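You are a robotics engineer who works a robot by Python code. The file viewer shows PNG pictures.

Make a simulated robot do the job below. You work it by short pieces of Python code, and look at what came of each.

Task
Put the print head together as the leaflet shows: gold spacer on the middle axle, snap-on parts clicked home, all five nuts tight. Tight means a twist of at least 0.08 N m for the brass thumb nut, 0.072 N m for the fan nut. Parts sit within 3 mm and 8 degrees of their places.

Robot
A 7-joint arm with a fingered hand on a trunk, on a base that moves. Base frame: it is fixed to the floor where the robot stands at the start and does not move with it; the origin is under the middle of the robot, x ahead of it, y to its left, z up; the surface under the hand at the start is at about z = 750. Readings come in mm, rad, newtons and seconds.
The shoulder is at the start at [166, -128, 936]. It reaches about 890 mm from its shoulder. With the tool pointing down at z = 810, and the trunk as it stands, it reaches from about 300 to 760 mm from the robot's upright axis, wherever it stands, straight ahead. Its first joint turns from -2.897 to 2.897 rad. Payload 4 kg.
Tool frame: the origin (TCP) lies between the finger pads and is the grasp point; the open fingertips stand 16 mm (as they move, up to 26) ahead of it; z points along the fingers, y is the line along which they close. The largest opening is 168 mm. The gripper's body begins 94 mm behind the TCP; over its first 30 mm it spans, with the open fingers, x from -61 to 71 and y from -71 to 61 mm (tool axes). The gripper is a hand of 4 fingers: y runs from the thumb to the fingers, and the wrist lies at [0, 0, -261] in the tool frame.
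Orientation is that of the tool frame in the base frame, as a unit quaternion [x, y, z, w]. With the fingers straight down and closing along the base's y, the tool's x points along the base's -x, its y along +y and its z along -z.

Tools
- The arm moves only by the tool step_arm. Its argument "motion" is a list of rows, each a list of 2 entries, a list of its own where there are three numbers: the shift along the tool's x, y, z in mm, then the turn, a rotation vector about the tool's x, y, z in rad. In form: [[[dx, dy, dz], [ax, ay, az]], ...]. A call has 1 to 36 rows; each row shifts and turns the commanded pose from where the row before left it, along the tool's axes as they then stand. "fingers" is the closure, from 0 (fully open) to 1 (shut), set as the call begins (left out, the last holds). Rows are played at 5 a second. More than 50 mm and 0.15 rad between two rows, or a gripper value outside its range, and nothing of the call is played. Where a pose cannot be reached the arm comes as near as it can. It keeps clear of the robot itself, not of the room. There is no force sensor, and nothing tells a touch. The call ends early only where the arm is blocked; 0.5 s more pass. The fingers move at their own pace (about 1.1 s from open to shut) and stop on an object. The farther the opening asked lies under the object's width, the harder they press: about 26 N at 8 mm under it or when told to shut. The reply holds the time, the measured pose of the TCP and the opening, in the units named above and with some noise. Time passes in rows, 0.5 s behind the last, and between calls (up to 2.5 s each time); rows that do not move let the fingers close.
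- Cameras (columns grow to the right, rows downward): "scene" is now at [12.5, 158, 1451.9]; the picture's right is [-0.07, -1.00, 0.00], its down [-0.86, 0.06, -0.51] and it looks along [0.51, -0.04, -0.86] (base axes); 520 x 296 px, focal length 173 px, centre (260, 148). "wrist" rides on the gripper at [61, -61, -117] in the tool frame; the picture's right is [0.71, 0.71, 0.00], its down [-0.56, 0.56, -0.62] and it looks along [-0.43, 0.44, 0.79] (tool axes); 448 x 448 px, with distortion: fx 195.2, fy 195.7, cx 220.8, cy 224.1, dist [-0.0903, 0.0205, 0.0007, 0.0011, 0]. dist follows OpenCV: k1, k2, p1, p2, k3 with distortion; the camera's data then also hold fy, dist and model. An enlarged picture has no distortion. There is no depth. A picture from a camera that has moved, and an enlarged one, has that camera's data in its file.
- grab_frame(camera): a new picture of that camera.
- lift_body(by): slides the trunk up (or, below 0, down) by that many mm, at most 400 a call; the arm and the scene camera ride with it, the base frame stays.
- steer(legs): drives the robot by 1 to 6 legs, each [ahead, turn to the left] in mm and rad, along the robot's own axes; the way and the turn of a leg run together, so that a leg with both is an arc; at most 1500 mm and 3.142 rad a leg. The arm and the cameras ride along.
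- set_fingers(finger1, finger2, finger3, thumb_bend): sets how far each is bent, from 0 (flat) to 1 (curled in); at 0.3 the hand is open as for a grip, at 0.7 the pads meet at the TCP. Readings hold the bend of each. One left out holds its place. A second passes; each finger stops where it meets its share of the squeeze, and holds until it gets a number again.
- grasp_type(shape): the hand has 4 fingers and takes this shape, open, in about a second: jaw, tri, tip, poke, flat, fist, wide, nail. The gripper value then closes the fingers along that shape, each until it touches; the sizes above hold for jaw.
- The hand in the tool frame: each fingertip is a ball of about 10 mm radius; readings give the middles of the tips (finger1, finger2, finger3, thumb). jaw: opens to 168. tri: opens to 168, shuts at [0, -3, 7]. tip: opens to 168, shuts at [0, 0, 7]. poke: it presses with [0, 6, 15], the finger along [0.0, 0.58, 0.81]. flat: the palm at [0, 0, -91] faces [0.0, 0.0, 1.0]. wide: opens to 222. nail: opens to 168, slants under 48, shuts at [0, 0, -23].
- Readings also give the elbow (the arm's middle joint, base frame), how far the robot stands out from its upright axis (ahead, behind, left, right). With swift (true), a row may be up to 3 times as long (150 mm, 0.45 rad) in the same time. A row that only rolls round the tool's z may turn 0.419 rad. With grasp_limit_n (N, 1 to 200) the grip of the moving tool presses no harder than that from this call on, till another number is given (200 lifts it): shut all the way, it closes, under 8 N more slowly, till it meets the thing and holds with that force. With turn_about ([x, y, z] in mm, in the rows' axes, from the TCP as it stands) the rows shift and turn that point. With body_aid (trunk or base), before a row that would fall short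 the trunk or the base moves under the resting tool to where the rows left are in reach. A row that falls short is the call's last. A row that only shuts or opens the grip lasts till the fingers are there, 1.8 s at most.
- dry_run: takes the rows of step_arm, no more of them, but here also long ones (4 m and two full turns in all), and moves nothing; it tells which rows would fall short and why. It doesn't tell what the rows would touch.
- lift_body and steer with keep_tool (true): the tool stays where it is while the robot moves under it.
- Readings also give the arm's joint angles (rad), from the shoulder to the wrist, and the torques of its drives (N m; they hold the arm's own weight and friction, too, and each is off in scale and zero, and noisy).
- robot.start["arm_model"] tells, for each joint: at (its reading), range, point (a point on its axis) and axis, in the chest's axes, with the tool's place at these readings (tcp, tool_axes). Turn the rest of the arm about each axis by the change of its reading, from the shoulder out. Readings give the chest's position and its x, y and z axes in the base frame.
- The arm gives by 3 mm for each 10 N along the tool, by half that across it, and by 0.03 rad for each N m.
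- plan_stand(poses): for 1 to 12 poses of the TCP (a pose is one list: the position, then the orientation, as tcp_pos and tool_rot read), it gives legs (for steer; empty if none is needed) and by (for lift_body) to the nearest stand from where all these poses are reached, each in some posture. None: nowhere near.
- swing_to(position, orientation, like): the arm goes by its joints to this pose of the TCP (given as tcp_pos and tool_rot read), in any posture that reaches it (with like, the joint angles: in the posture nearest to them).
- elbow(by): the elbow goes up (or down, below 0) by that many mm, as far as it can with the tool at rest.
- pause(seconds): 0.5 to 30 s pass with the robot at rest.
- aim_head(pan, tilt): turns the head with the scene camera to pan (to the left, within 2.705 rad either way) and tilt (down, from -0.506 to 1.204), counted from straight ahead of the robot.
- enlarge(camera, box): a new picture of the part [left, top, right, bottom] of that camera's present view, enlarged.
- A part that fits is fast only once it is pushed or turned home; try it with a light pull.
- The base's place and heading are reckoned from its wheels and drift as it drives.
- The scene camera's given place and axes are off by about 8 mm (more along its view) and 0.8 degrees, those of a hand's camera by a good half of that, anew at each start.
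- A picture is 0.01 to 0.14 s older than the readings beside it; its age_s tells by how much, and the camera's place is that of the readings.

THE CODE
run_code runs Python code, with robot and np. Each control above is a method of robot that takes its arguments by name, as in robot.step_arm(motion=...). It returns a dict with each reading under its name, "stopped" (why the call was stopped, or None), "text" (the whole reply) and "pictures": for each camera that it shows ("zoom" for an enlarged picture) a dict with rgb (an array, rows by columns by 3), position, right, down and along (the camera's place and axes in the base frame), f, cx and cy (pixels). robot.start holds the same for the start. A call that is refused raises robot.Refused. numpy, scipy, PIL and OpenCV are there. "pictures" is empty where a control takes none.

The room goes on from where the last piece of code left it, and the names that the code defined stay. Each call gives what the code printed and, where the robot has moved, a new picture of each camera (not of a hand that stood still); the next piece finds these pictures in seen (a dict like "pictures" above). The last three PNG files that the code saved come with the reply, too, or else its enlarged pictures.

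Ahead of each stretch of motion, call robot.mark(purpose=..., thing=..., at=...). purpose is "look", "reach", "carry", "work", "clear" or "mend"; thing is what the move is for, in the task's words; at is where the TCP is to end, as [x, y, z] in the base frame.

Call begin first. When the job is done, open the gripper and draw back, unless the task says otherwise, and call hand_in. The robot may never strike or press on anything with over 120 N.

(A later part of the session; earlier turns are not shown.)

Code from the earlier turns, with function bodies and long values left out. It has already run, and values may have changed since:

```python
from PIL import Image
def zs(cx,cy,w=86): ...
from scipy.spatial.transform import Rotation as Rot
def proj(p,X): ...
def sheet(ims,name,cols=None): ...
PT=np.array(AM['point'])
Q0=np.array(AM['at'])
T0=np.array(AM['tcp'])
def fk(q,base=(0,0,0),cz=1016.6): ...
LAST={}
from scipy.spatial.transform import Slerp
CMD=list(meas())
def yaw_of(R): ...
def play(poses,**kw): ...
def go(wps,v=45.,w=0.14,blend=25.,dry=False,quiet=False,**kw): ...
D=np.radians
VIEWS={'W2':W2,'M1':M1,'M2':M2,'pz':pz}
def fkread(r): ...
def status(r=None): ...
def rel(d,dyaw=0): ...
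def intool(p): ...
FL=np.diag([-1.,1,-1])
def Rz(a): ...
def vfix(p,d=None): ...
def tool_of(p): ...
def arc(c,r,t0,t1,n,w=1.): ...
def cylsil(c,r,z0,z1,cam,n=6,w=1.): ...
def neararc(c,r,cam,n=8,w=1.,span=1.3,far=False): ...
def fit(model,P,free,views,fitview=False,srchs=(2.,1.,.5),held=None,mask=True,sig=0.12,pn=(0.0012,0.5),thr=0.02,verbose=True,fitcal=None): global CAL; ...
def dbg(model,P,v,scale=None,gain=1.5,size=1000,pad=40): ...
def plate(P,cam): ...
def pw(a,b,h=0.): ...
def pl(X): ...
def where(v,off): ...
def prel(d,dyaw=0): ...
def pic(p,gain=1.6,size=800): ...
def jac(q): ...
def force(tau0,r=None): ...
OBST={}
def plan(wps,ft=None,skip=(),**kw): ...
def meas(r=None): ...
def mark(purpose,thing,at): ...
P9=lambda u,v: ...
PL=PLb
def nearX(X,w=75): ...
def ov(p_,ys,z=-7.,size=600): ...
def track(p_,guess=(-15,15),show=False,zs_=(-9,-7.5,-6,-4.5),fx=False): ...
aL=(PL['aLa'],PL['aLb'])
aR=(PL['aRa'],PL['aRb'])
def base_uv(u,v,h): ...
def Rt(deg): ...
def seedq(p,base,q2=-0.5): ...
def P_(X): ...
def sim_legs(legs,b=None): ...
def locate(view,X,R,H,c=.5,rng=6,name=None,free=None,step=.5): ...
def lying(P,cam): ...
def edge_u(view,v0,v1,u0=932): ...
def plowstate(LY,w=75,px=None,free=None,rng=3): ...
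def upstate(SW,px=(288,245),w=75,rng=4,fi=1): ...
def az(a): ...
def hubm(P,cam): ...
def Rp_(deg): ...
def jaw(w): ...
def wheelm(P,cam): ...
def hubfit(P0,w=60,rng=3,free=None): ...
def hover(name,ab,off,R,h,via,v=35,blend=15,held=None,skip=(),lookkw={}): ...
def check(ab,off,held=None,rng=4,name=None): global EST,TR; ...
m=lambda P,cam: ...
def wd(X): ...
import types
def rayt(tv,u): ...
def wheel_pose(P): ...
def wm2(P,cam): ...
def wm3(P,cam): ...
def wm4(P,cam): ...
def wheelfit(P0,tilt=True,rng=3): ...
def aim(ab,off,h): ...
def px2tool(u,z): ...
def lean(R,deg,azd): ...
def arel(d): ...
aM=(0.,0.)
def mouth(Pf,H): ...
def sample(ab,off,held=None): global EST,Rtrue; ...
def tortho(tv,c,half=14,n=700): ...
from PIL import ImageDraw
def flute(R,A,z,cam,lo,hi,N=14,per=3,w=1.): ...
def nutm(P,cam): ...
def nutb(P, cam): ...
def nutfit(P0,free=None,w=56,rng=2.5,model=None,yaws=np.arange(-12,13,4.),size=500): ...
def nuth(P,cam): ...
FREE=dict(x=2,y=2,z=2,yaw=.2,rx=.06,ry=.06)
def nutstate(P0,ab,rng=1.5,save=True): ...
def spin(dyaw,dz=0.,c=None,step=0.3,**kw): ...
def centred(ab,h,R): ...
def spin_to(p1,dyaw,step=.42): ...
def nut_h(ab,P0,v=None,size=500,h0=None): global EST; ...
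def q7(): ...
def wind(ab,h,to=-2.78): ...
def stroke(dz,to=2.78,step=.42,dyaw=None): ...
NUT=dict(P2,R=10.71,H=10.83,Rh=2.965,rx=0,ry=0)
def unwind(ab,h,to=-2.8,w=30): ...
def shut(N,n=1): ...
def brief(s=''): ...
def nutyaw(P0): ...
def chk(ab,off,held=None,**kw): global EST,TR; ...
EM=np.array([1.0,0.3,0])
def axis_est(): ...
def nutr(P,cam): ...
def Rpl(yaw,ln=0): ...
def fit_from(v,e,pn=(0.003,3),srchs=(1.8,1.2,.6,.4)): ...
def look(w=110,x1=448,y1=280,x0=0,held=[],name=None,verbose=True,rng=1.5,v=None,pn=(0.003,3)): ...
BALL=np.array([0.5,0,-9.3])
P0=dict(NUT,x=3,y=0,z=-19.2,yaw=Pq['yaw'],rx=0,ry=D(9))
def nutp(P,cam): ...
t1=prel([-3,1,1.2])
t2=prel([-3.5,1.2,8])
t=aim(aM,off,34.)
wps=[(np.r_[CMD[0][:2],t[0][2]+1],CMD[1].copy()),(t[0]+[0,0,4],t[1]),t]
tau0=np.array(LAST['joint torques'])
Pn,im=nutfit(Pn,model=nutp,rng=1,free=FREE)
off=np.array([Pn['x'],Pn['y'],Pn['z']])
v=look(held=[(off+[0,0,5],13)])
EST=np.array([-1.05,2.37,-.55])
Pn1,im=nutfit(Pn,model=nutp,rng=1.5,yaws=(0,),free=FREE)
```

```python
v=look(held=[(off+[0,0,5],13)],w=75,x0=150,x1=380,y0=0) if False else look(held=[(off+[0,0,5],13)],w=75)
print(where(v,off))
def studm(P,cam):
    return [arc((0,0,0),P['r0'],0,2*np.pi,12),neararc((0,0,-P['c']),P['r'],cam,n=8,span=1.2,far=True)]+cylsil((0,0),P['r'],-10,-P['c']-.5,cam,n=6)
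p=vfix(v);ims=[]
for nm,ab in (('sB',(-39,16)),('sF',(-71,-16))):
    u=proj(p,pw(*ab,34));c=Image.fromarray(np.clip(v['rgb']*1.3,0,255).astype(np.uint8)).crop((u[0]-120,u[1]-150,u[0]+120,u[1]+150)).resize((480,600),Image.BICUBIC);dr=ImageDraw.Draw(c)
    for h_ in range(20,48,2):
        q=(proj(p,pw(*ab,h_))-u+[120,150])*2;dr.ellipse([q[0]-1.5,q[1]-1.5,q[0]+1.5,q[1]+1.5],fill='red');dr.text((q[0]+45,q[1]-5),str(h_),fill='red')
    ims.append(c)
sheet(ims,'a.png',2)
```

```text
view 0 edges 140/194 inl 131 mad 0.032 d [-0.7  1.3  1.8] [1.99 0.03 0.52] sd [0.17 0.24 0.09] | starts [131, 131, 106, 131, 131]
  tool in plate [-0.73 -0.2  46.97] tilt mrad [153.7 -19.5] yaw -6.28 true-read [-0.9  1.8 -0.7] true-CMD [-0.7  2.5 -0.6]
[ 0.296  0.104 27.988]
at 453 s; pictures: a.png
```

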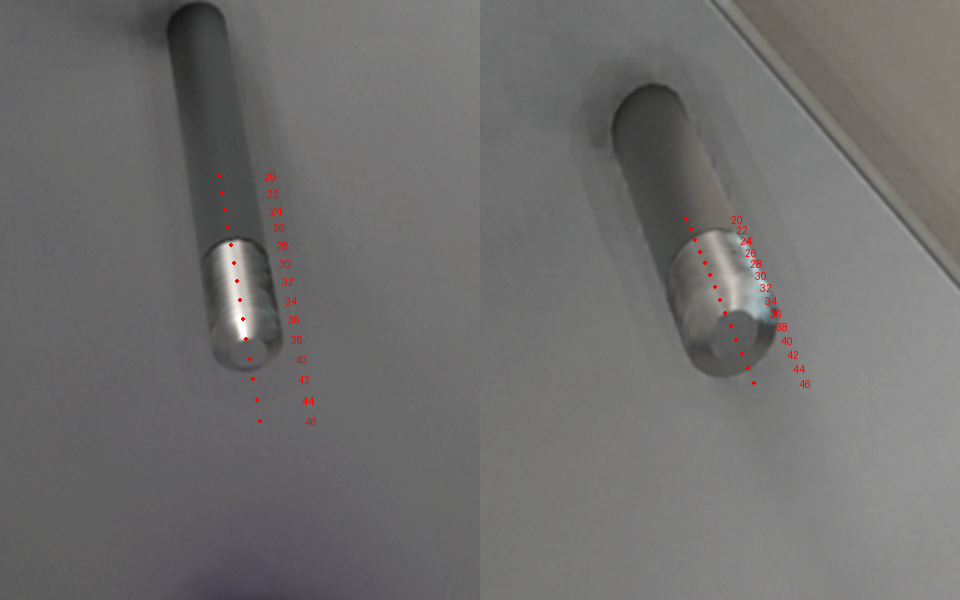

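```python
for k in ('sB','sF'): OBST[k]=(*OBST[k][:2],2.0,PL['z']+39.5)
B0=aim(aM,off,28)[0]+CMD[1]@FL@BALL     # pinch line, command terms
R0=CMD[1].copy();R1=Rp_(-6);sl=Slerp([0,1],Rot.from_matrix([R0,R1]))
poses=[]
for dz,s_ in [(-1.3,0),(-2.6,.1),(-3.6,.35),(-4.3,.65),(-4.9,.9),(-5.4,1)]:
    R_=sl(s_).as_matrix();poses.append((B0+[0,0,dz]-R_@FL@BALL,R_))
status(play(poses))
Pn1,im=nutfit(dict(Pn,x=-.5,ry=0),model=nutp,rng=1.5,yaws=(0,),free=FREE);im.save('a.png');print(force(tau0))
v=look(held=[(off+[0,0,5],13)]);print(where(v,[Pn1['x'],Pn1['y'],Pn1['z']]))
```

```text
t 454.1 tcp [ 501.1 -140.6  815.5] err [-1.   0.3 -0.7] roterr mrad [-6.  0. -3.] yaw -3.0 w 19.0
   q [1.606, -1.644, 0.572, 2.04, 0.005, 0.527, -1.623] tau [-0.15, -0.42, -12.9, -3.33, -0.01, 0.0, -0.07] cz 1104.4 tips [0.3, 19.5, 5.6] [0.3, -18.3, 5.2]
  view 0 edges 39/43 inl 39 mad 0.028
   x=-1.38(0.21) y=0.26(0.28) z=-18.79(0.43) yaw=-3.89(0.67) rx=-1.35(0.78) ry=5.87(0.45)
[-1.592  0.022  4.118]
view 0 edges 143/194 inl 133 mad 0.027 d [-1.8  0.4  1.4] [1.36 0.39 0.64] sd [0.19 0.22 0.08] | starts [133, 133, 39, 133, 133]
  tool in plate [ 0.46 -0.53 41.82] tilt mrad [ 1.  -3.4] yaw -6.29 true-read [0.  2.1 0.2] true-CMD [-1.   2.3 -0.5]
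[-0.863 -0.182 23.032]
at 454 s; pictures: scene, wrist, a.png
```

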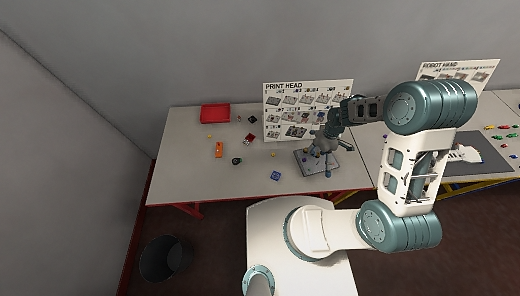

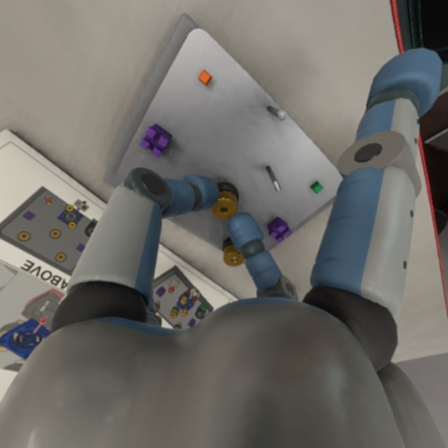

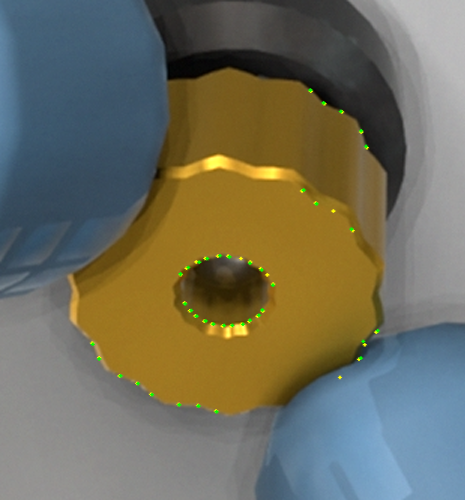

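```python
EST=np.array([-1.0,2.3,-.5])+CMD[1]@FL@EM;print(EST)
def pyaw(): return np.degrees(yaw_of(CMD[1])-PL['yaw'])
def rewind(ab,h,dy,w=27,lift=6.):
    ps=spin(dy,0,step=.42);n=len(ps);p0=CMD[0].copy();p1=centred(ab,h,None)[0];out=[(p0+[0,0,.4],Rz(.005)@CMD[1])]
    for i,(p,R) in enumerate(ps):
        s=(i+1)/n;l=lift*min(1,(i+1)/1.5,(n-1-i)/1.5) if n>3 else 0
        out.append((p0+(p1-p0)*s+[0,0,l],R))
    return play(out,swift=True,fingers=1-w/168)
mark('work','brass thumb nut',CMD[0])
status(rewind(aM,23.6+17.6,36))
Pn1,im=nutfit(dict(Pn1,x=.5,y=0,z=-17.8,rx=0,ry=0),model=nutp,rng=2,free=FREE);im.save('a.png')
v=look(held=[]);print(where(v,[Pn1['x'],Pn1['y'],Pn1['z']]));tau0=np.array(LAST['joint torques'])
```

```text
[ 0.013  2.551 -0.5  ]
t 455.4 tcp [ 502.1 -139.5  814.6] err [ 1.5  1.1 -1. ] roterr mrad [-0. -0. -6.] yaw 32.9 w 25.9
   q [1.637, -1.674, 0.599, 2.014, 0.002, 0.529, -2.251] tau [0.23, -0.78, -13.53, -3.01, -0.02, -0.06, 0.01] cz 1109.4 tips [0.2, 22.1, 7.0] [0.5, -23.0, 7.2]
  view 0 edges 45/45 inl 44 mad 0.026
   x=-0.26(0.21) y=0.12(0.25) z=-20.91(0.40) yaw=11.90(0.54) rx=-0.39(0.71) ry=0.44(0.41)
view 0 edges 150/194 inl 138 mad 0.091 d [-0.5 -0.6 -2. ] [0.91 0.22 0.91] sd [0.18 0.21 0.06] | starts [136, 79, 138, 136, 137]
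  tool in plate [ 0.04  0.   41.06] tilt mrad [ 1. -1.] yaw 29.84 true-read [-1.4  1.5  0.4] true-CMD [ 0.1  2.6 -0.6]
[-0.218 -0.044 20.149]
at 455 s; pictures: scene, wrist, a.png
```

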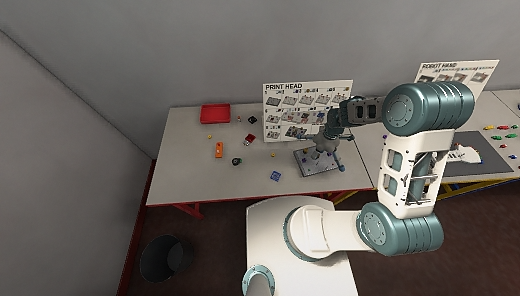

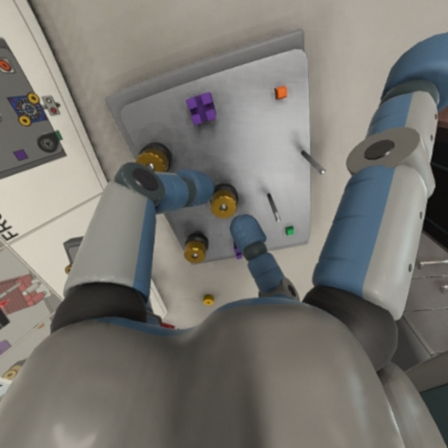

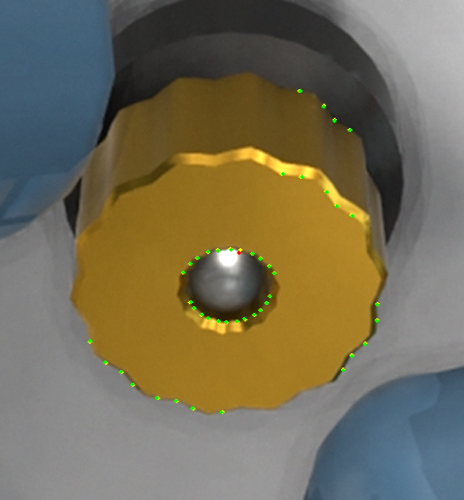

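```python
go([centred(aM,38.5,CMD[1].copy())],v=3,quiet=True);brief('down')
shut(7);brief('shut')
Pa,im0=nutfit(dict(Pn1,z=-18.2),model=nutp,rng=2,free=FREE,size=400)
stroke(-.3,dyaw=-116,step=.3);brief('turn')
Pb,im=nutfit(Pa,model=nutp,rng=2,free=FREE,size=400);sheet([im0,im],'a.png',2)
```

```text
down t 456.4 q7 -2.251 tau7 -0.06 F [ 0.5 -0.1 -1.6] tips [ 124.    0.    0.   22. -124.    1.    0.  -23.]
shut t 457.8 q7 -2.251 tau7 -0.05 F [ 0.4 -0.1 -0.7] tips [ 112.    0.    1.   17. -112.   -0.   -0.  -16.]
  view 0 edges 28/44 inl 24 mad 0.081
   x=1.55(0.27) y=0.06(0.37) z=-17.78(0.56) yaw=7.72(1.03) rx=-0.25(1.14) ry=-0.24(0.67)
turn t 460.0 q7 -0.222 tau7 -0.04 F [ 0.1 -0.2 -0.3] tips [ 97.   0.  -0.  17. -98.  -0.  -0. -16.]
  view 0 edges 39/43 inl 38 mad 0.025
   x=1.26(0.22) y=-0.29(0.28) z=-17.60(0.42) yaw=-7.35(0.64) rx=-1.51(0.81) ry=0.97(0.46)
at 460 s; pictures: scene, wrist, a.png
```

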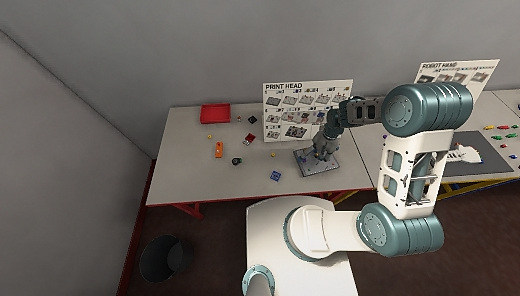

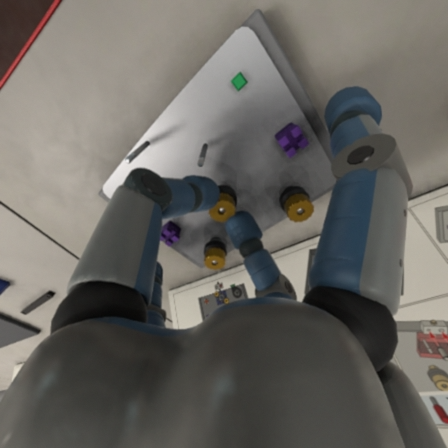

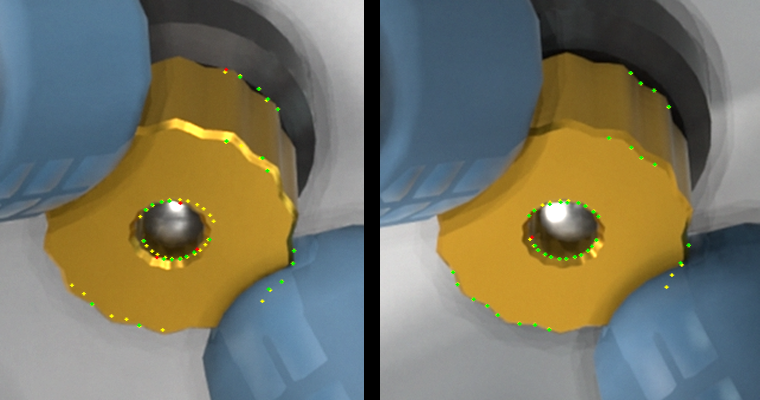

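```python
v=look(held=[]);t,R_=tool_of(v);Q=(R_@FL).T;ims=[]
def nut_on(v,ab,h,model=nutb,P=None,w=50,size=400):
    P=P or NUT;t,R_=tool_of(v);Xt=(R_@FL).T@(pw(*ab,h)-t)
    Pf,im=nutfit(dict(P,x=Xt[0],y=Xt[1],z=Xt[2],yaw=0),model=model,rng=.9,w=w,free=dict(x=2,y=2,z=2,yaw=.2),size=size)
    cam=intool(robot.start['pictures']['wrist'])['position']
    X=np.array([Pf['x'],Pf['y'],Pf['z']+P['H']*.75]);c=pl(t+R_@FL@cam);x=pl(t+R_@FL@X);d=x-c
    s=(np.array(ab)-c[:2])@d[:2]/(d[:2]@d[:2]);y=c+s*d
    print('underside h %.2f (by size %.2f), side %.2f'%(y[2]-P['H']*.75,x[2]-P['H']*.75,np.linalg.norm(y[:2]-ab)),'flutes at %.1f'%((np.degrees(Pf['yaw']+yaw_of(R_)-PL['yaw']))%(360/P.get('N',14))))
    return im
ims=[nut_on(v,aM,20,nutp),nut_on(v,aL,20),nut_on(v,aR,20)];sheet(ims,'a.png',3)
```

```text
view 0 edges 122/194 inl 115 mad 0.023 d [ 2.7 -0.1 -0.9] [ 2.39 -1.44 -0.51] sd [0.18 0.2  0.07] | starts [115, 115, 115, 115, 43]
  tool in plate [-0.04  0.99 38.44] tilt mrad [-6.2 -5.4] yaw -86.49 true-read [ 0.1  2.9 -0.6] true-CMD [-0.1  3.5 -0.3]
  view 0 edges 37/42 inl 34 mad 0.046
   x=2.07(0.24) y=0.57(0.25) z=-18.89(0.50) yaw=-7.77(0.67)
underside h 21.32 (by size 19.56), side 0.42 flutes at 8.6
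  view 0 edges 67/69 inl 67 mad 0.029
   x=-41.68(0.04) y=42.72(0.19) z=-17.37(0.24) yaw=9.90(0.40)
underside h 20.85 (by size 20.59), side 0.52 flutes at 0.5
  view 0 edges 67/67 inl 66 mad 0.054
   x=47.85(0.24) y=37.02(0.22) z=-17.61(0.29) yaw=-5.18(0.48)
underside h 20.47 (by size 20.83), side 0.13 flutes at 11.2
at 460 s; pictures: a.png
```

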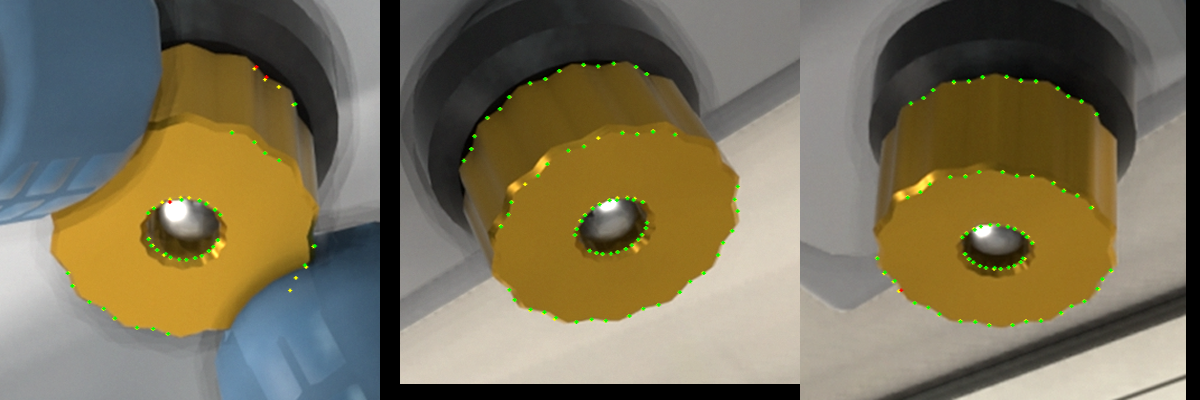

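```python
tau0=np.array(LAST['joint torques'])
mark('mend','brass thumb nut',CMD[0]+[0,0,5]);go([prel([-.1,-.3,5.2])],v=1.3);brief('up')
Pb,im=nutfit(Pb,model=nutp,rng=1.5,free=FREE,size=500);im.save('a.png')
v=look(held=[],verbose=False);print(where(v,[Pb['x'],Pb['y'],Pb['z']]),pl(tool_of(v)[0]),tool_of(v)[0]-CMD[0])
```

```text
t 461.5 tcp [ 500.9 -138.7  815.6] err [ 0.4  2.2 -2.2] roterr mrad [-6.  2. -4.] yaw -83.0 w 16.3
   q [1.644, -1.684, 0.592, 2.007, 0.007, 0.546, -0.225] tau [0.12, -0.2, -12.98, -3.22, -0.01, -0.08, -0.01] cz 1106.0 tips [-0.3, 16.6, 7.0] [0.6, -18.1, 6.5]
up t 461.5 q7 -0.225 tau7 -0.01 F [ 0.1  0.1 -0.8] tips [ 105.   -0.   -0.   17. -104.    1.    1.  -18.]
  view 0 edges 41/42 inl 40 mad 0.020
   x=1.08(0.22) y=-0.58(0.27) z=-17.62(0.42) yaw=-7.87(0.63) rx=-0.04(0.76) ry=2.02(0.44)
[-0.178 -0.249 25.548] [ 0.46   0.954 43.163] [ 0.503  3.834 -0.737]
at 462 s; pictures: scene, wrist, a.png
```

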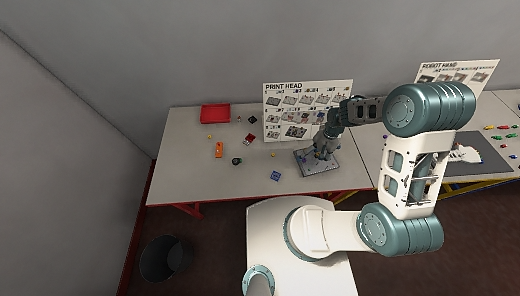

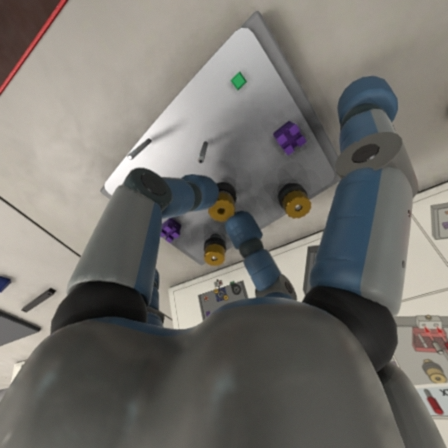

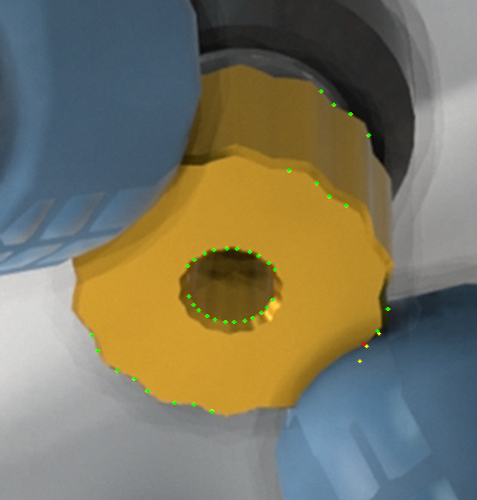

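```python
tau0=np.array(LAST['joint torques'])
p0=CMD[0].copy();c_=Rz(PL['yaw'])@[.15,.2,0]
mark('work','brass thumb nut',p0+[0,0,-3])
status(play([(p0+c_+[0,0,-d_],CMD[1].copy()) for d_ in (.6,1.2,1.7,2.2,2.7,3.2)]));brief('down')
Pb,im=nutfit(Pb,model=nutp,rng=1.5,free=FREE,size=500);im.save('a.png')
v=look(held=[],verbose=False);print(where(v,[Pb['x'],Pb['y'],Pb['z']]),pl(tool_of(v)[0]),tool_of(v)[0]-CMD[0])
```

```text
t 463.0 tcp [ 500.4 -139.8  813.2] err [-0.3  0.9 -1.4] roterr mrad [-6.  2. -4.] yaw -83.0 w 16.3
   q [1.644, -1.682, 0.602, 2.007, 0.007, 0.536, -0.225] tau [0.04, -0.35, -13.08, -3.63, -0.01, -0.09, -0.03] cz 1106.0 tips [-0.3, 16.6, 7.0] [0.6, -18.1, 6.5]
down t 463.0 q7 -0.225 tau7 -0.03 F [0.2 0.  0.7] tips [ 107.    1.   -0.   17. -106.   -1.    1.  -18.]
  view 0 edges 41/43 inl 40 mad 0.030
   x=1.02(0.23) y=-0.56(0.27) z=-17.67(0.43) yaw=-7.63(0.65) rx=-0.02(0.77) ry=2.30(0.45)
[-0.069 -0.18  22.034] [ 0.546  0.959 39.7  ] [ 0.45   3.636 -1.   ]
at 463 s; pictures: scene, wrist, a.png
```

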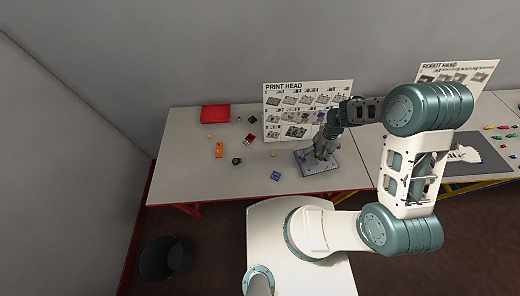

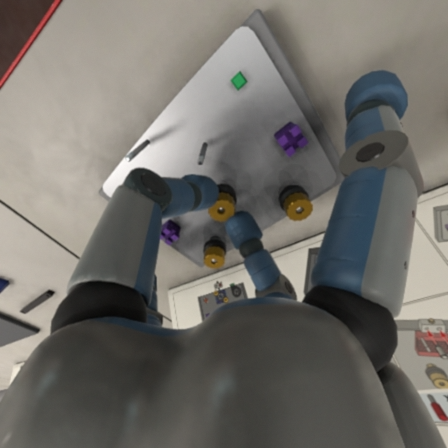

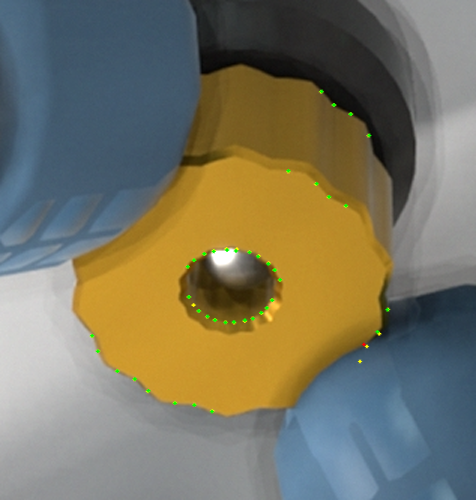

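```python
vt=VIEWS['top2'];P0=dict(x=pw(0,0,0)[0],y=pw(0,0,0)[1],z=PL['z']+19.8,yaw=0,rx=0,ry=0)
def wm5(P,cam): return [arc((0,0,0),7.7,0,2*np.pi,32),neararc((0,0,0),9.7,cam,n=10,span=1.2,far=True),neararc((0,0,0),9.7,cam,n=10,span=1.)]+cylsil((0,0),11.95,-7.5,-2.7,cam,n=4)
Pw=fit(wm5,P0,dict(x=1,y=1,z=2,rx=.05,ry=.05),[vt],srchs=(.6,.35,.2),mask=False);print(pl([Pw['x'],Pw['y'],Pw['z']]))
dbg(wm5,Pw,vt,size=600,pad=60).save('a.png')
p=robot.grab_frame(camera='scene')['pictures']['scene'];u=proj(p,pw(0,0,10));print(u)
pic(zs(u[0],u[1],60),1.4,900).save('b.png')
print(list(VIEWS.keys()))
```

```text
view 0 edges 53/60 inl 41 mad 0.079
   x=500.53(0.16) y=-137.07(0.26) z=791.59(0.51) rx=2.93(0.66) ry=-0.93(0.61)
[-0.035  0.986 17.683]
[316.659 154.888]
['W2', 'M1', 'M2', 'pz', 'M3', 'M4', 'V5', 'V6', 'M7', 'M8', 'M9', 'M10', 'V11', 'V12', 'V7', 'V8', 'V9', 'V10', 'M11', 'M13', 'M14', 'V13', 'V14', 'V15', 'V16', 'V17', 'far', 'b1', 'b1b', 'top2']
at 463 s; pictures: a.png, b.png
```

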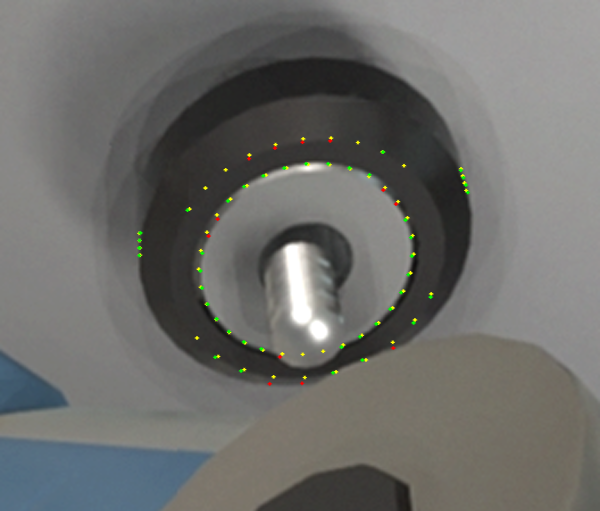

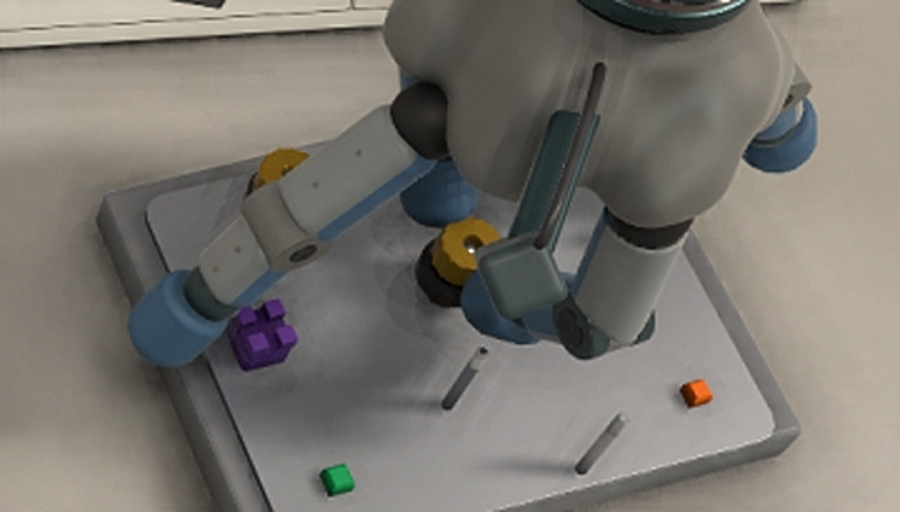

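```python
mark('mend','brass thumb nut',CMD[0]+[0,0,12]);go([rel([0,0,12.5])],v=3);brief('up')
Pb,im=nutfit(Pb,model=nutp,rng=1.5,free=FREE,size=500);im.save('a.png');off=np.array([Pb['x'],Pb['y'],Pb['z']])
v=look(held=[(off+[0,0,5],13)]);print(where(v,off));tau0=np.array(LAST['joint torques'])
```

```text
t 464.5 tcp [ 499.8 -139.8  825.5] err [-0.9  0.9 -1.6] roterr mrad [-6.  2. -4.] yaw -83.0 w 16.3
   q [1.642, -1.681, 0.562, 2.012, 0.007, 0.569, -0.225] tau [-0.09, -0.69, -13.26, -3.58, -0.07, 0.05, -0.04] cz 1106.0 tips [-0.3, 16.6, 7.0] [0.6, -18.1, 6.5]
up t 464.5 q7 -0.225 tau7 -0.04 F [-0.3  0.4  1.6] tips [ 107.    1.   -0.   17. -106.   -1.    1.  -18.]
  view 0 edges 41/42 inl 40 mad 0.018
   x=1.21(0.22) y=-0.43(0.27) z=-17.75(0.42) yaw=-7.55(0.62) rx=0.13(0.75) ry=1.58(0.43)
view 0 edges 131/194 inl 129 mad 0.030 d [ 3.1 -1.6 -1. ] [ 3.03 -0.62 -0.62] sd [0.18 0.22 0.07] | starts [129, 129, 57, 129, 61]
  tool in plate [ 0.45  0.81 52.24] tilt mrad [-7.1 -4.9] yaw -86.33 true-read [1.2 2.6 0.6] true-CMD [ 0.4  3.5 -1. ]
[-0.029 -0.503 34.5  ]
at 464 s; pictures: scene, wrist, a.png
```

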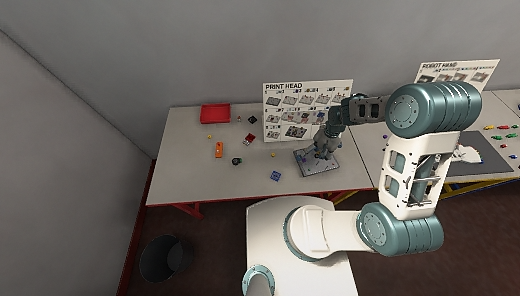

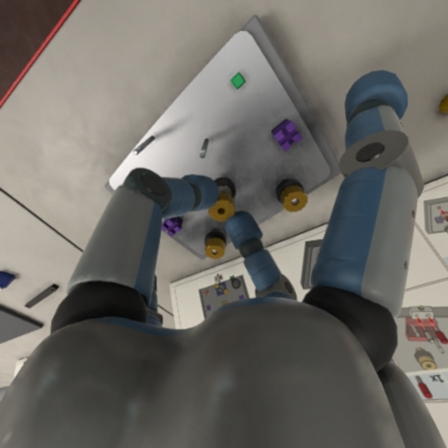

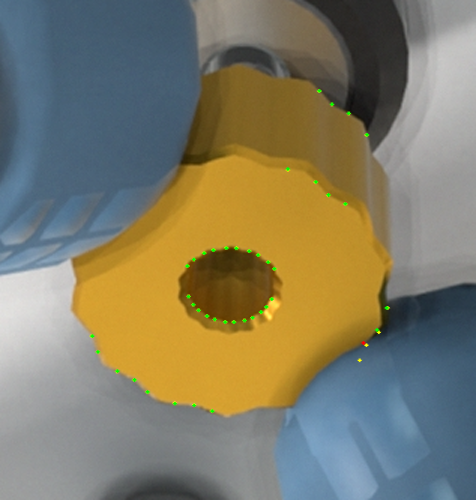

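```python
Rtrue=tool_of(v)[1];EST=np.array([0.42,3.62,-0.9])
mark('carry','brass thumb nut',aim(aM,off,22.4)[0])
status(play([aim(aM,off,h) for h in [33,31.6,30.6,29.8,29,28]]))
Pb,im=nutfit(Pb,model=nutp,rng=1.5,free=FREE,size=500);brief('on')
assert Pb['z']<-16.5
status(play([aim(aM,off,h) for h in [26.8,25.6,24.6,23.8,23.1,22.4]]));brief('down')
Pb,im=nutfit(Pb,model=nutp,rng=1.5,free=FREE,size=500);im.save('a.png')
v=look(held=[],verbose=False);print(where(v,[Pb['x'],Pb['y'],Pb['z']]),pl(tool_of(v)[0]),tool_of(v)[0]-CMD[0])
```

```text
t 465.9 tcp [ 500.1 -138.5  820.3] err [-0.5  1.8 -0.2] roterr mrad [-6.  2. -4.] yaw -83.0 w 16.6
   q [1.637, -1.679, 0.581, 2.012, 0.007, 0.552, -0.223] tau [0.0, -0.48, -12.83, -3.42, -0.07, -0.13, -0.09] cz 1106.0 tips [-0.6, 17.5, 7.5] [0.2, -16.6, 6.0]
  view 0 edges 41/42 inl 40 mad 0.020
   x=1.27(0.22) y=-0.26(0.27) z=-17.68(0.42) yaw=-7.37(0.63) rx=-1.44(0.75) ry=0.94(0.44)
on t 465.9 q7 -0.223 tau7 -0.09 F [ 0.6 -0.2 -2. ] tips [ 107.    1.   -1.   18. -106.   -1.    0.  -17.]
t 467.5 tcp [ 500.9 -138.4  813.5] err [ 0.3  1.9 -1.4] roterr mrad [-6.  2. -4.] yaw -83.0 w 16.6
   q [1.634, -1.677, 0.595, 2.014, 0.007, 0.534, -0.222] tau [-0.2, -0.83, -13.0, -3.38, -0.03, -0.14, -0.01] cz 1106.0 tips [-0.6, 17.5, 7.5] [0.2, -16.6, 6.0]
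down t 467.5 q7 -0.222 tau7 -0.01 F [ 0.6 -0.2 -1.7] tips [ 107.    1.   -1.   18. -106.   -1.    0.  -17.]
  view 0 edges 41/43 inl 40 mad 0.018
   x=1.33(0.22) y=-0.40(0.27) z=-17.61(0.42) yaw=-7.33(0.63) rx=-1.77(0.74) ry=0.67(0.44)
[ 0.401  0.454 22.987] [ 0.839  1.887 40.587] [ 0.751  4.209 -0.453]
at 468 s; pictures: scene, wrist, a.png
```

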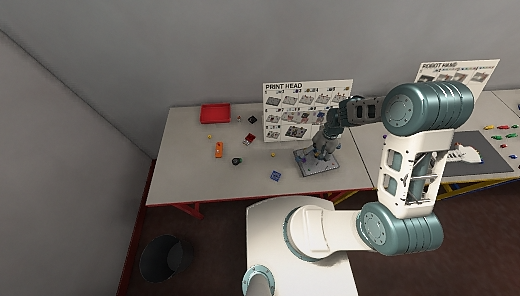

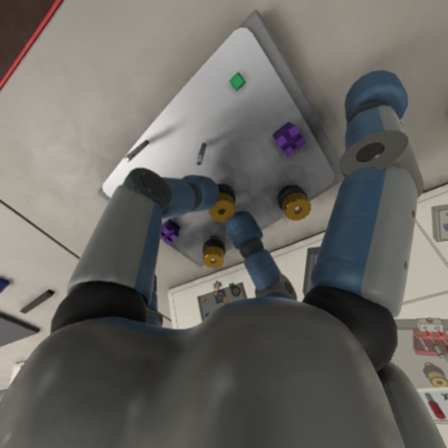

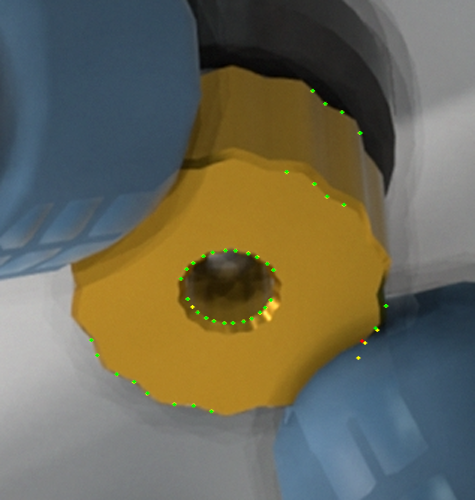

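```python
status(play([(CMD[0]+Rz(PL['yaw'])@[-.2,-.25,0]+[0,0,-d_],CMD[1].copy()) for d_ in (.7,1.4)]));brief('down')
Pb,im=nutfit(Pb,model=nutp,rng=1.5,free=FREE,size=500);im.save('a.png')
v=look(held=[],verbose=False);print(where(v,[Pb['x'],Pb['y'],Pb['z']]),pl(tool_of(v)[0]),tool_of(v)[0]-CMD[0])
```

```text
t 468.3 tcp [ 499.4 -139.7  811.8] err [-1.   0.9 -1.7] roterr mrad [-6.  2. -4.] yaw -83.0 w 16.6
   q [1.634, -1.674, 0.6, 2.014, 0.005, 0.529, -0.225] tau [-0.15, -0.47, -12.86, -3.53, 0.14, -0.22, 0.0] cz 1106.0 tips [-0.6, 17.5, 7.5] [0.2, -16.6, 6.0]
down t 468.3 q7 -0.225 tau7 0.0 F [ 0.9 -0.8 -2.3] tips [ 107.    1.   -1.   18. -106.   -1.    0.  -17.]
  view 0 edges 40/42 inl 40 mad 0.032
   x=0.90(0.23) y=-0.45(0.27) z=-17.57(0.43) yaw=-7.25(0.65) rx=-2.40(0.78) ry=2.21(0.46)
[-0.095 -0.09  21.286] [ 0.415  0.914 38.852] [ 0.568  3.475 -0.788]
at 468 s; pictures: scene, wrist, a.png
```

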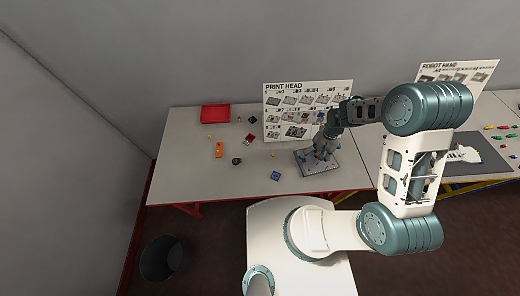

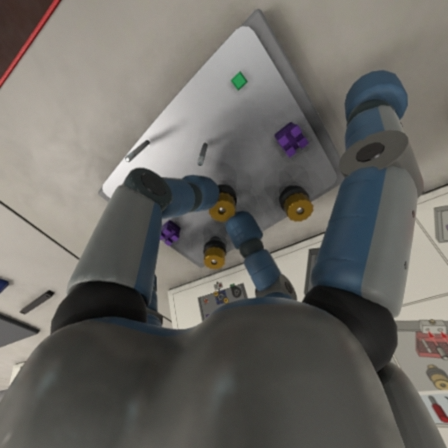

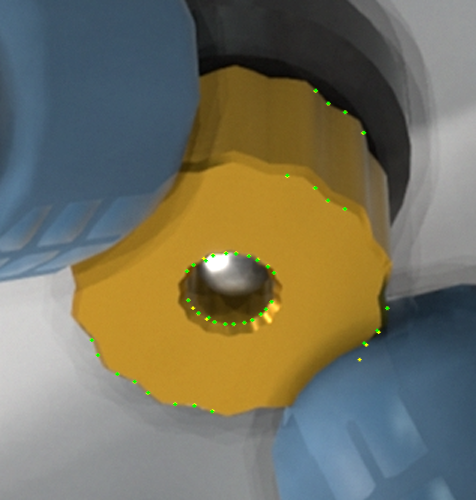

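```python
import os,glob
fs=sorted(glob.glob('*.png'),key=os.path.getmtime);print(len(fs),[f for f in fs if 'zoom' not in f and 'scene' not in f and 'wrist' not in f])
p=robot.grab_frame(camera='scene')['pictures']['scene']
pic(zs(322,98,60),1.3,1100).save('a.png')
pic(nearX([0,0,-32],50),1.8,700).save('b.png')
```

```text
7 ['c.png', 'ynut1.png', 'brass1.png', 'tray.png', 'z.png', 'b.png', 'a.png']
at 468 s; pictures: a.png, b.png
```

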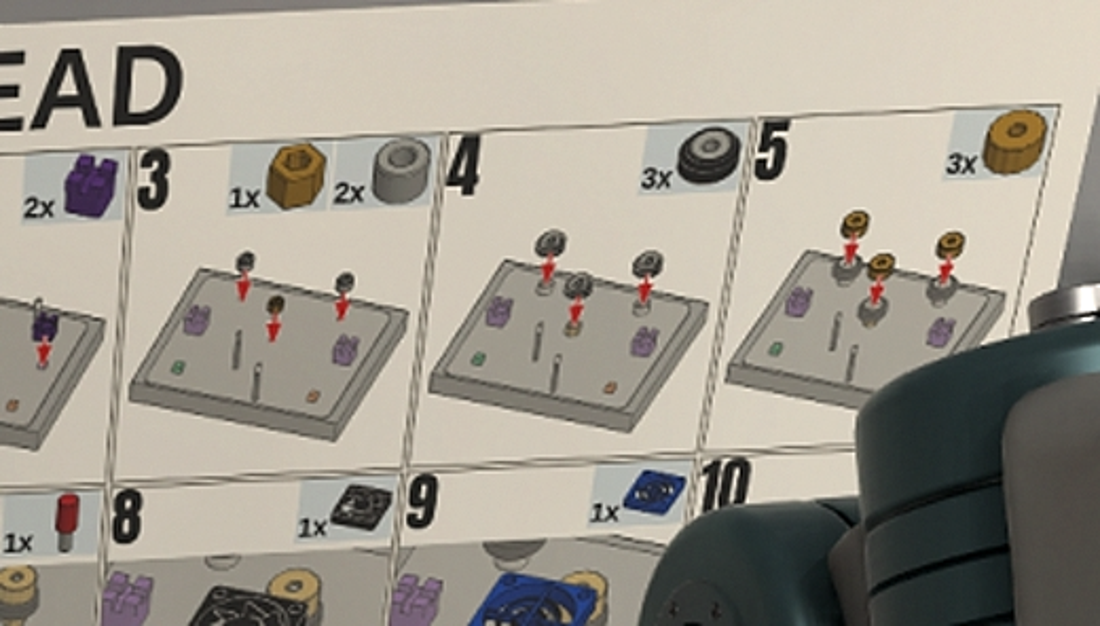

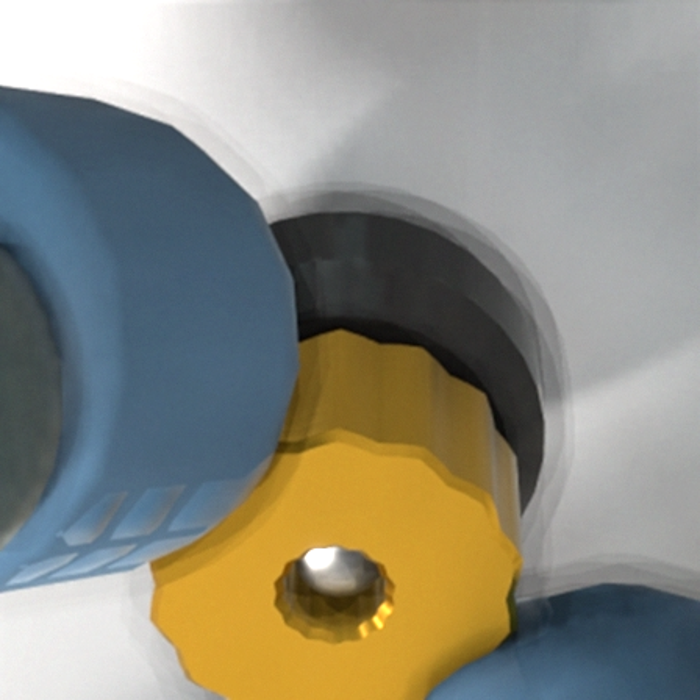

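```python
sBp=np.array([-39.,16.]);AX=np.array([0.9,-0.45,-9.3]);EST=np.array([0.55,3.6,-0.8])
def at_stud(x,z,ab=sBp):
    """pose that puts the stud's tip (as a ball, middle at h 37.6) at (x,z) from the pinch axis"""
    return aim(ab,AX+[x,0,z],37.6)
t=at_stud(7.5,-13.)
wps=[(np.r_[CMD[0][:2],t[0][2]],CMD[1].copy()),(t[0]+[0,0,3],t[1]),t]
plan(wps+[at_stud(12.7,1.3),at_stud(11.4,5.6)],ft=LAST['fingertips'],blend=4,skip=('aM','wM'))
mark('mend','brass thumb nut',t[0]);go([rel([0,0,12])]+wps,v=9,blend=4);tau0=np.array(LAST['joint torques'])
v=look(held=[(off+[0,0,5],13)]);print(where(v,AX));Rtrue=tool_of(v)[1]
t_,R_=tool_of(v);Xs=(R_@FL).T@(pw(0,0,4)-t_);pic(nearX(Xs,40),1.6,600).save('a.png')
```

```text
Traceback (most recent call last):
  File "code56", line 15, in clearance
    b,z=basepose();return _cl(poses,ft,q0,b if base is None else base,z if cz is None else cz,**kw)
                          ~~~^^^^^^^^^^^^^^^^^^^^^^^^^^^^^^^^^^^^^^^^^^^^^^^^^^^^^^^^^^^^^^^^^^^^^^
  File "code8", line 31, in ik
    s=least_squares(f,np.clip(q0,RNG[:,0]+1e-3,RNG[:,1]-1e-3),bounds=(RNG[:,0],RNG[:,1]))
  File "code8", line 29, in f
    a,b,_=fk(q,base,cz)
          ~~^^^^^^^^^^^
  File "code8", line 20, in fk
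    Ri=Rot.from_rotvec(AX[i]*(q[i]-Q0[i])).as_matrix()
       ~~~~~~~~~~~~~~~^^^^^^^^^^^^^^^^^^^^
ValueError: Expected `rot_vec` to have shape (3,) or (N, 3), got ()
at 468 s; pictures: none, as the robot has not moved
```

```python
am=robot.start['arm_model'];print(type(am),am.keys() if isinstance(am,dict) else len(am))
js=am['joints'] if isinstance(am,dict) and 'joints' in am else None
print(am)
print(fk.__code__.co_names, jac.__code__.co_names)
```

```text
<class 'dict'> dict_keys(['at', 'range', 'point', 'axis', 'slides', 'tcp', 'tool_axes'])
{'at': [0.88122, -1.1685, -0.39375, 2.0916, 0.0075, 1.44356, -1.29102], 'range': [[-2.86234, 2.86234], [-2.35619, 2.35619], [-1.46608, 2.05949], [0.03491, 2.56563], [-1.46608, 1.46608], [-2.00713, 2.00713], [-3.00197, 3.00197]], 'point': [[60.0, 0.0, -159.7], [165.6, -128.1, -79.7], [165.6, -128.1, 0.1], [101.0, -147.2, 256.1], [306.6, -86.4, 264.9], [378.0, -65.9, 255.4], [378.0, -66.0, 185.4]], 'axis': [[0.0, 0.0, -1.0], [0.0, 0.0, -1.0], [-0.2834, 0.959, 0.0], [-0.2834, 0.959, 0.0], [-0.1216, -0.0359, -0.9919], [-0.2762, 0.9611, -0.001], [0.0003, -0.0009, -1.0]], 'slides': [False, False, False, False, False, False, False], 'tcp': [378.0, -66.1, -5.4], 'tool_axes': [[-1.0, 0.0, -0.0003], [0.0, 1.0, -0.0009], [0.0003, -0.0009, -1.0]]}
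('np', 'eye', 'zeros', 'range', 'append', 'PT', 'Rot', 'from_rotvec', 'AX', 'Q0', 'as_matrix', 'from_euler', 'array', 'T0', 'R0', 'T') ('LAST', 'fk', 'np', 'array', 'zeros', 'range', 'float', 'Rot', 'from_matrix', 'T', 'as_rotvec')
at 468 s; pictures: none, as the robot has not moved
```

```python
print(PT,Q0,T0)
AX=np.array(am['axis'],float);AX/=np.linalg.norm(AX,axis=1)[:,None]
R0=np.array(am['tool_axes'],float).T
p_,R_=fkread(LAST);print(p_-meas()[0],1000*Rot.from_matrix(R_@meas()[1].T).as_rotvec())
# which globals do my helpers depend on?
used=set()
def names(c):
    s=set(c.co_names)
    for k in c.co_consts:
        if hasattr(k,'co_names'): s|=names(k)
    return s
dep={}
for k,f_ in list(globals().items()):
    if isinstance(f_,types.FunctionType) and f_.__globals__ is globals():
        for n in names(f_.__code__):
            if n in globals() and not callable(globals()[n]) and not isinstance(globals()[n],types.ModuleType): dep.setdefault(n,[]).append(k)
print({k:v[:4] for k,v in dep.items()})
```

```text
[[  60.     0.  -159.7]
 [ 165.6 -128.1  -79.7]
 [ 165.6 -128.1    0.1]
 [ 101.  -147.2  256.1]
 [ 306.6  -86.4  264.9]
 [ 378.   -65.9  255.4]
 [ 378.   -66.   185.4]] [ 0.881 -1.169 -0.394  2.092  0.007  1.444 -1.291] [378.  -66.1  -5.4]
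[ 0.892 -0.439  0.191] [ 1.653 -0.491 -0.347]
{'robot': ['zoom', 'play', 'go', 'here'], 'R0': ['fk'], 'Q0': ['fk', 'ik'], 'AX': ['fk', 'at_stud'], 'T0': ['fk'], 'T': ['fk', 'ik', 'make_path', 'to_rows'], 'PT': ['fk'], 'x': ['ik', 'circ', 'BA', 'fit'], 'RNG': ['ik'], 'r_': ['ik', 'make_path', 'circ', 'BA'], 'V': ['uv', 'W_', 'gusset_dist', '_ld'], 'U': ['uv', 'W_', 'gusset_dist', '_cl'], 'LAST': ['rec', 'meas', 'status', 'fingerview'], 'ODO': ['meas', 'tomap', 'basepose', 'mark'], 'CMD': ['make_path', 'to_rows', 'play', 'status'], 'LOG': ['play'], 'FM': ['mosaic'], 'CAL': ['fix', 'BA', 'vfix', 'fit'], 'LUP': ['leaf', 'leafmatch'], 'LE': ['leaf', 'leafmatch'], 'LO': ['leaf', 'leafmatch'], 'OBS': ['addobs', 'leafmatch', 'nudge', 'BA'], 'VIEWS': ['addobs', 'leafmatch', 'nudge', 'BA'], 'LEAFPTS': ['leafmatch'], 'MOUNT_P': ['extra', 'toolpose', 'intool', 'reprior'], 'MOUNT_R': ['extra', 'toolpose', 'intool', 'reprior'], 'M2': ['extra', 'ex0'], 'FT2': ['extra', 'ex0'], 'FL': ['tool_of', 'hand_free', 'tcp_for', 'where'], 'ON': ['plate'], 'PL': ['pw', 'pl', 'prel', 'look'], 'TH': ['Rt', 'base_uv', 'sim_legs', 'edge_u'], 'TR': ['look', 'check', 'chk'], 'known': ['sres'], 'SCAL': ['sfix'], 'CH': ['inrobot'], 'HD': ['inrobot'], '_s': ['BAcov'], 'c_': ['gusset_dist', '_cl'], 'LEAF1': ['_ld'], 'LEAF0': ['_ld'], 'OBST': ['_cl'], 'WALL': ['_cl'], 'TIP': ['track'], 'p0': ['P_'], 'EST': ['hover', 'check', 'chk', 'aim'], 'cw': ['wd'], 'Rw_': ['wd'], 'Rtrue': ['aim', 'sample'], 'ES': ['sample'], 'FREE': ['nutstate'], 'tau0': ['brief'], 'EM': ['axis_est'], 'NUT': ['nut_on']}
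at 468 s; pictures: none, as the robot has not moved
```

```python
PAX=np.array([0.9,-0.45,-9.3])
def at_stud(x,z,ab=sBp):
    """pose that puts the stud's tip (as a ball, middle at h 37.6) at (x,z) from the pinch axis"""
    return aim(ab,PAX+[x,0,z],37.6)
t=at_stud(7.5,-13.)
wps=[(np.r_[CMD[0][:2],t[0][2]+2],CMD[1].copy()),(t[0]+[0,0,3],t[1]),t]
plan(wps+[at_stud(12.7,1.3),at_stud(11.4,5.6)],ft=LAST['fingertips'],blend=4,skip=('aM','wM'))
mark('mend','brass thumb nut',t[0]);go([rel([0,0,12])],v=4,quiet=True);go(wps,v=10,blend=4);tau0=np.array(LAST['joint torques'])
v=look(held=[(off+[0,0,5],13)]);print(where(v,PAX));Rtrue=tool_of(v)[1]
t_,R_=tool_of(v);Xs=(R_@FL).T@(pw(0,0,4)-t_);pic(nearX(Xs,40),1.6,600).save('a.png')
```

```text
clear {'ik': (-0.0, 9), 'arm-leaf': (221.6, 0), 'hand-leaf': (106.3, 0), 'wall': (369.9, 0), 'table': (45.9, 9), 'sB': (4.4, 9)} q [ 1.7  -1.79  0.51  2.16 -0.    0.46 -0.17]
t 471.4 tcp [ 459.3 -117.5  834.7] err [-0.5  1.8  0.1] roterr mrad [-6.  2. -4.] yaw -83.0 w 16.4
   q [1.705, -1.798, 0.452, 2.164, 0.007, 0.529, -0.175] tau [-0.17, -0.18, -11.35, -3.61, -0.1, -0.07, -0.03] cz 1104.5 tips [0.2, 17.4, 7.0] [-0.3, -18.4, 7.6]
view 0 edges 81/194 inl 72 mad 0.050 d [ 1.3 -1.4 -1. ] [ 2.96 -1.06 -0.27] sd [0.31 0.39 0.13] | starts [72, 70, 61, 52, 45]
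  tool in plate [-39.27  25.39  60.1 ] tilt mrad [-5.8 -6.4] yaw -86.33 true-read [ 0.7  2.6 -0.7] true-CMD [ 0.2  4.5 -0.6]
[-39.714  24.404  50.813]
at 471 s; pictures: scene, wrist, a.png
```

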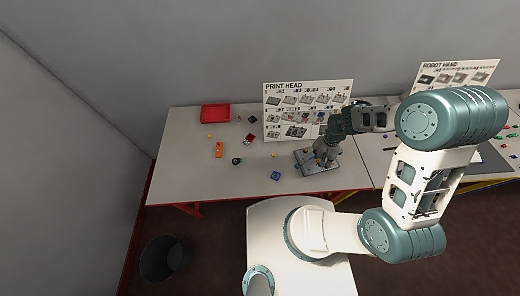

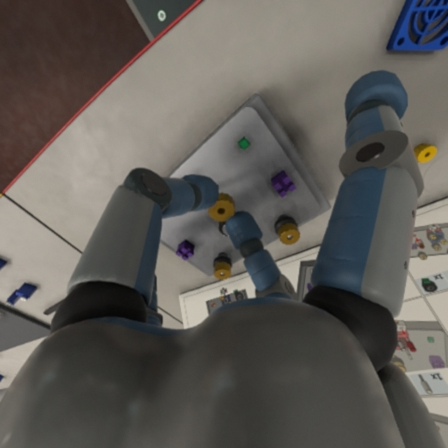

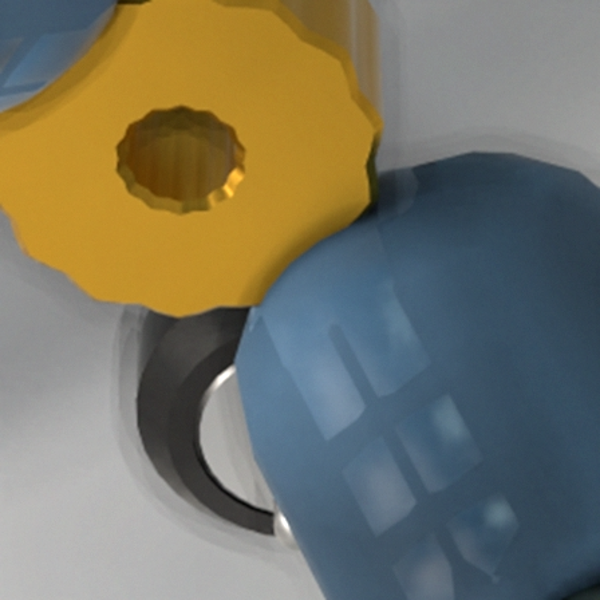

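```python
EST=np.array([0.35,4.1,-0.7])
def crank(phi,s0=7.3,d=10.3): 
    c,s=np.cos(D(phi)),np.sin(D(phi));return at_stud(s0*c+d*s,s0*s-d*c)
status(play([at_stud(7.3,-11.3)]+[crank(a) for a in (3,11,19,27,35,42,46)]));brief()
pic(nearX([0,0,-10],70),1.5,700).save('a.png')
```

```text
t 473.4 tcp [ 457.8 -113.3  822.9] err [-1.5  1.6 -0.4] roterr mrad [-6.  2. -4.] yaw -83.0 w 16.4
   q [1.696, -1.801, 0.487, 2.169, 0.005, 0.489, -0.159] tau [0.04, -0.09, -11.22, -3.11, 0.11, -0.03, -0.02] cz 1104.5 tips [0.6, 16.5, 6.2] [0.0, -17.5, 6.7]
 t 473.4 q7 -0.159 tau7 -0.02 F [-0.3 -0.7 -0.8] tips [ 107.    1.    1.   16. -106.   -1.    0.  -18.]
at 473 s; pictures: scene, wrist, a.png
```

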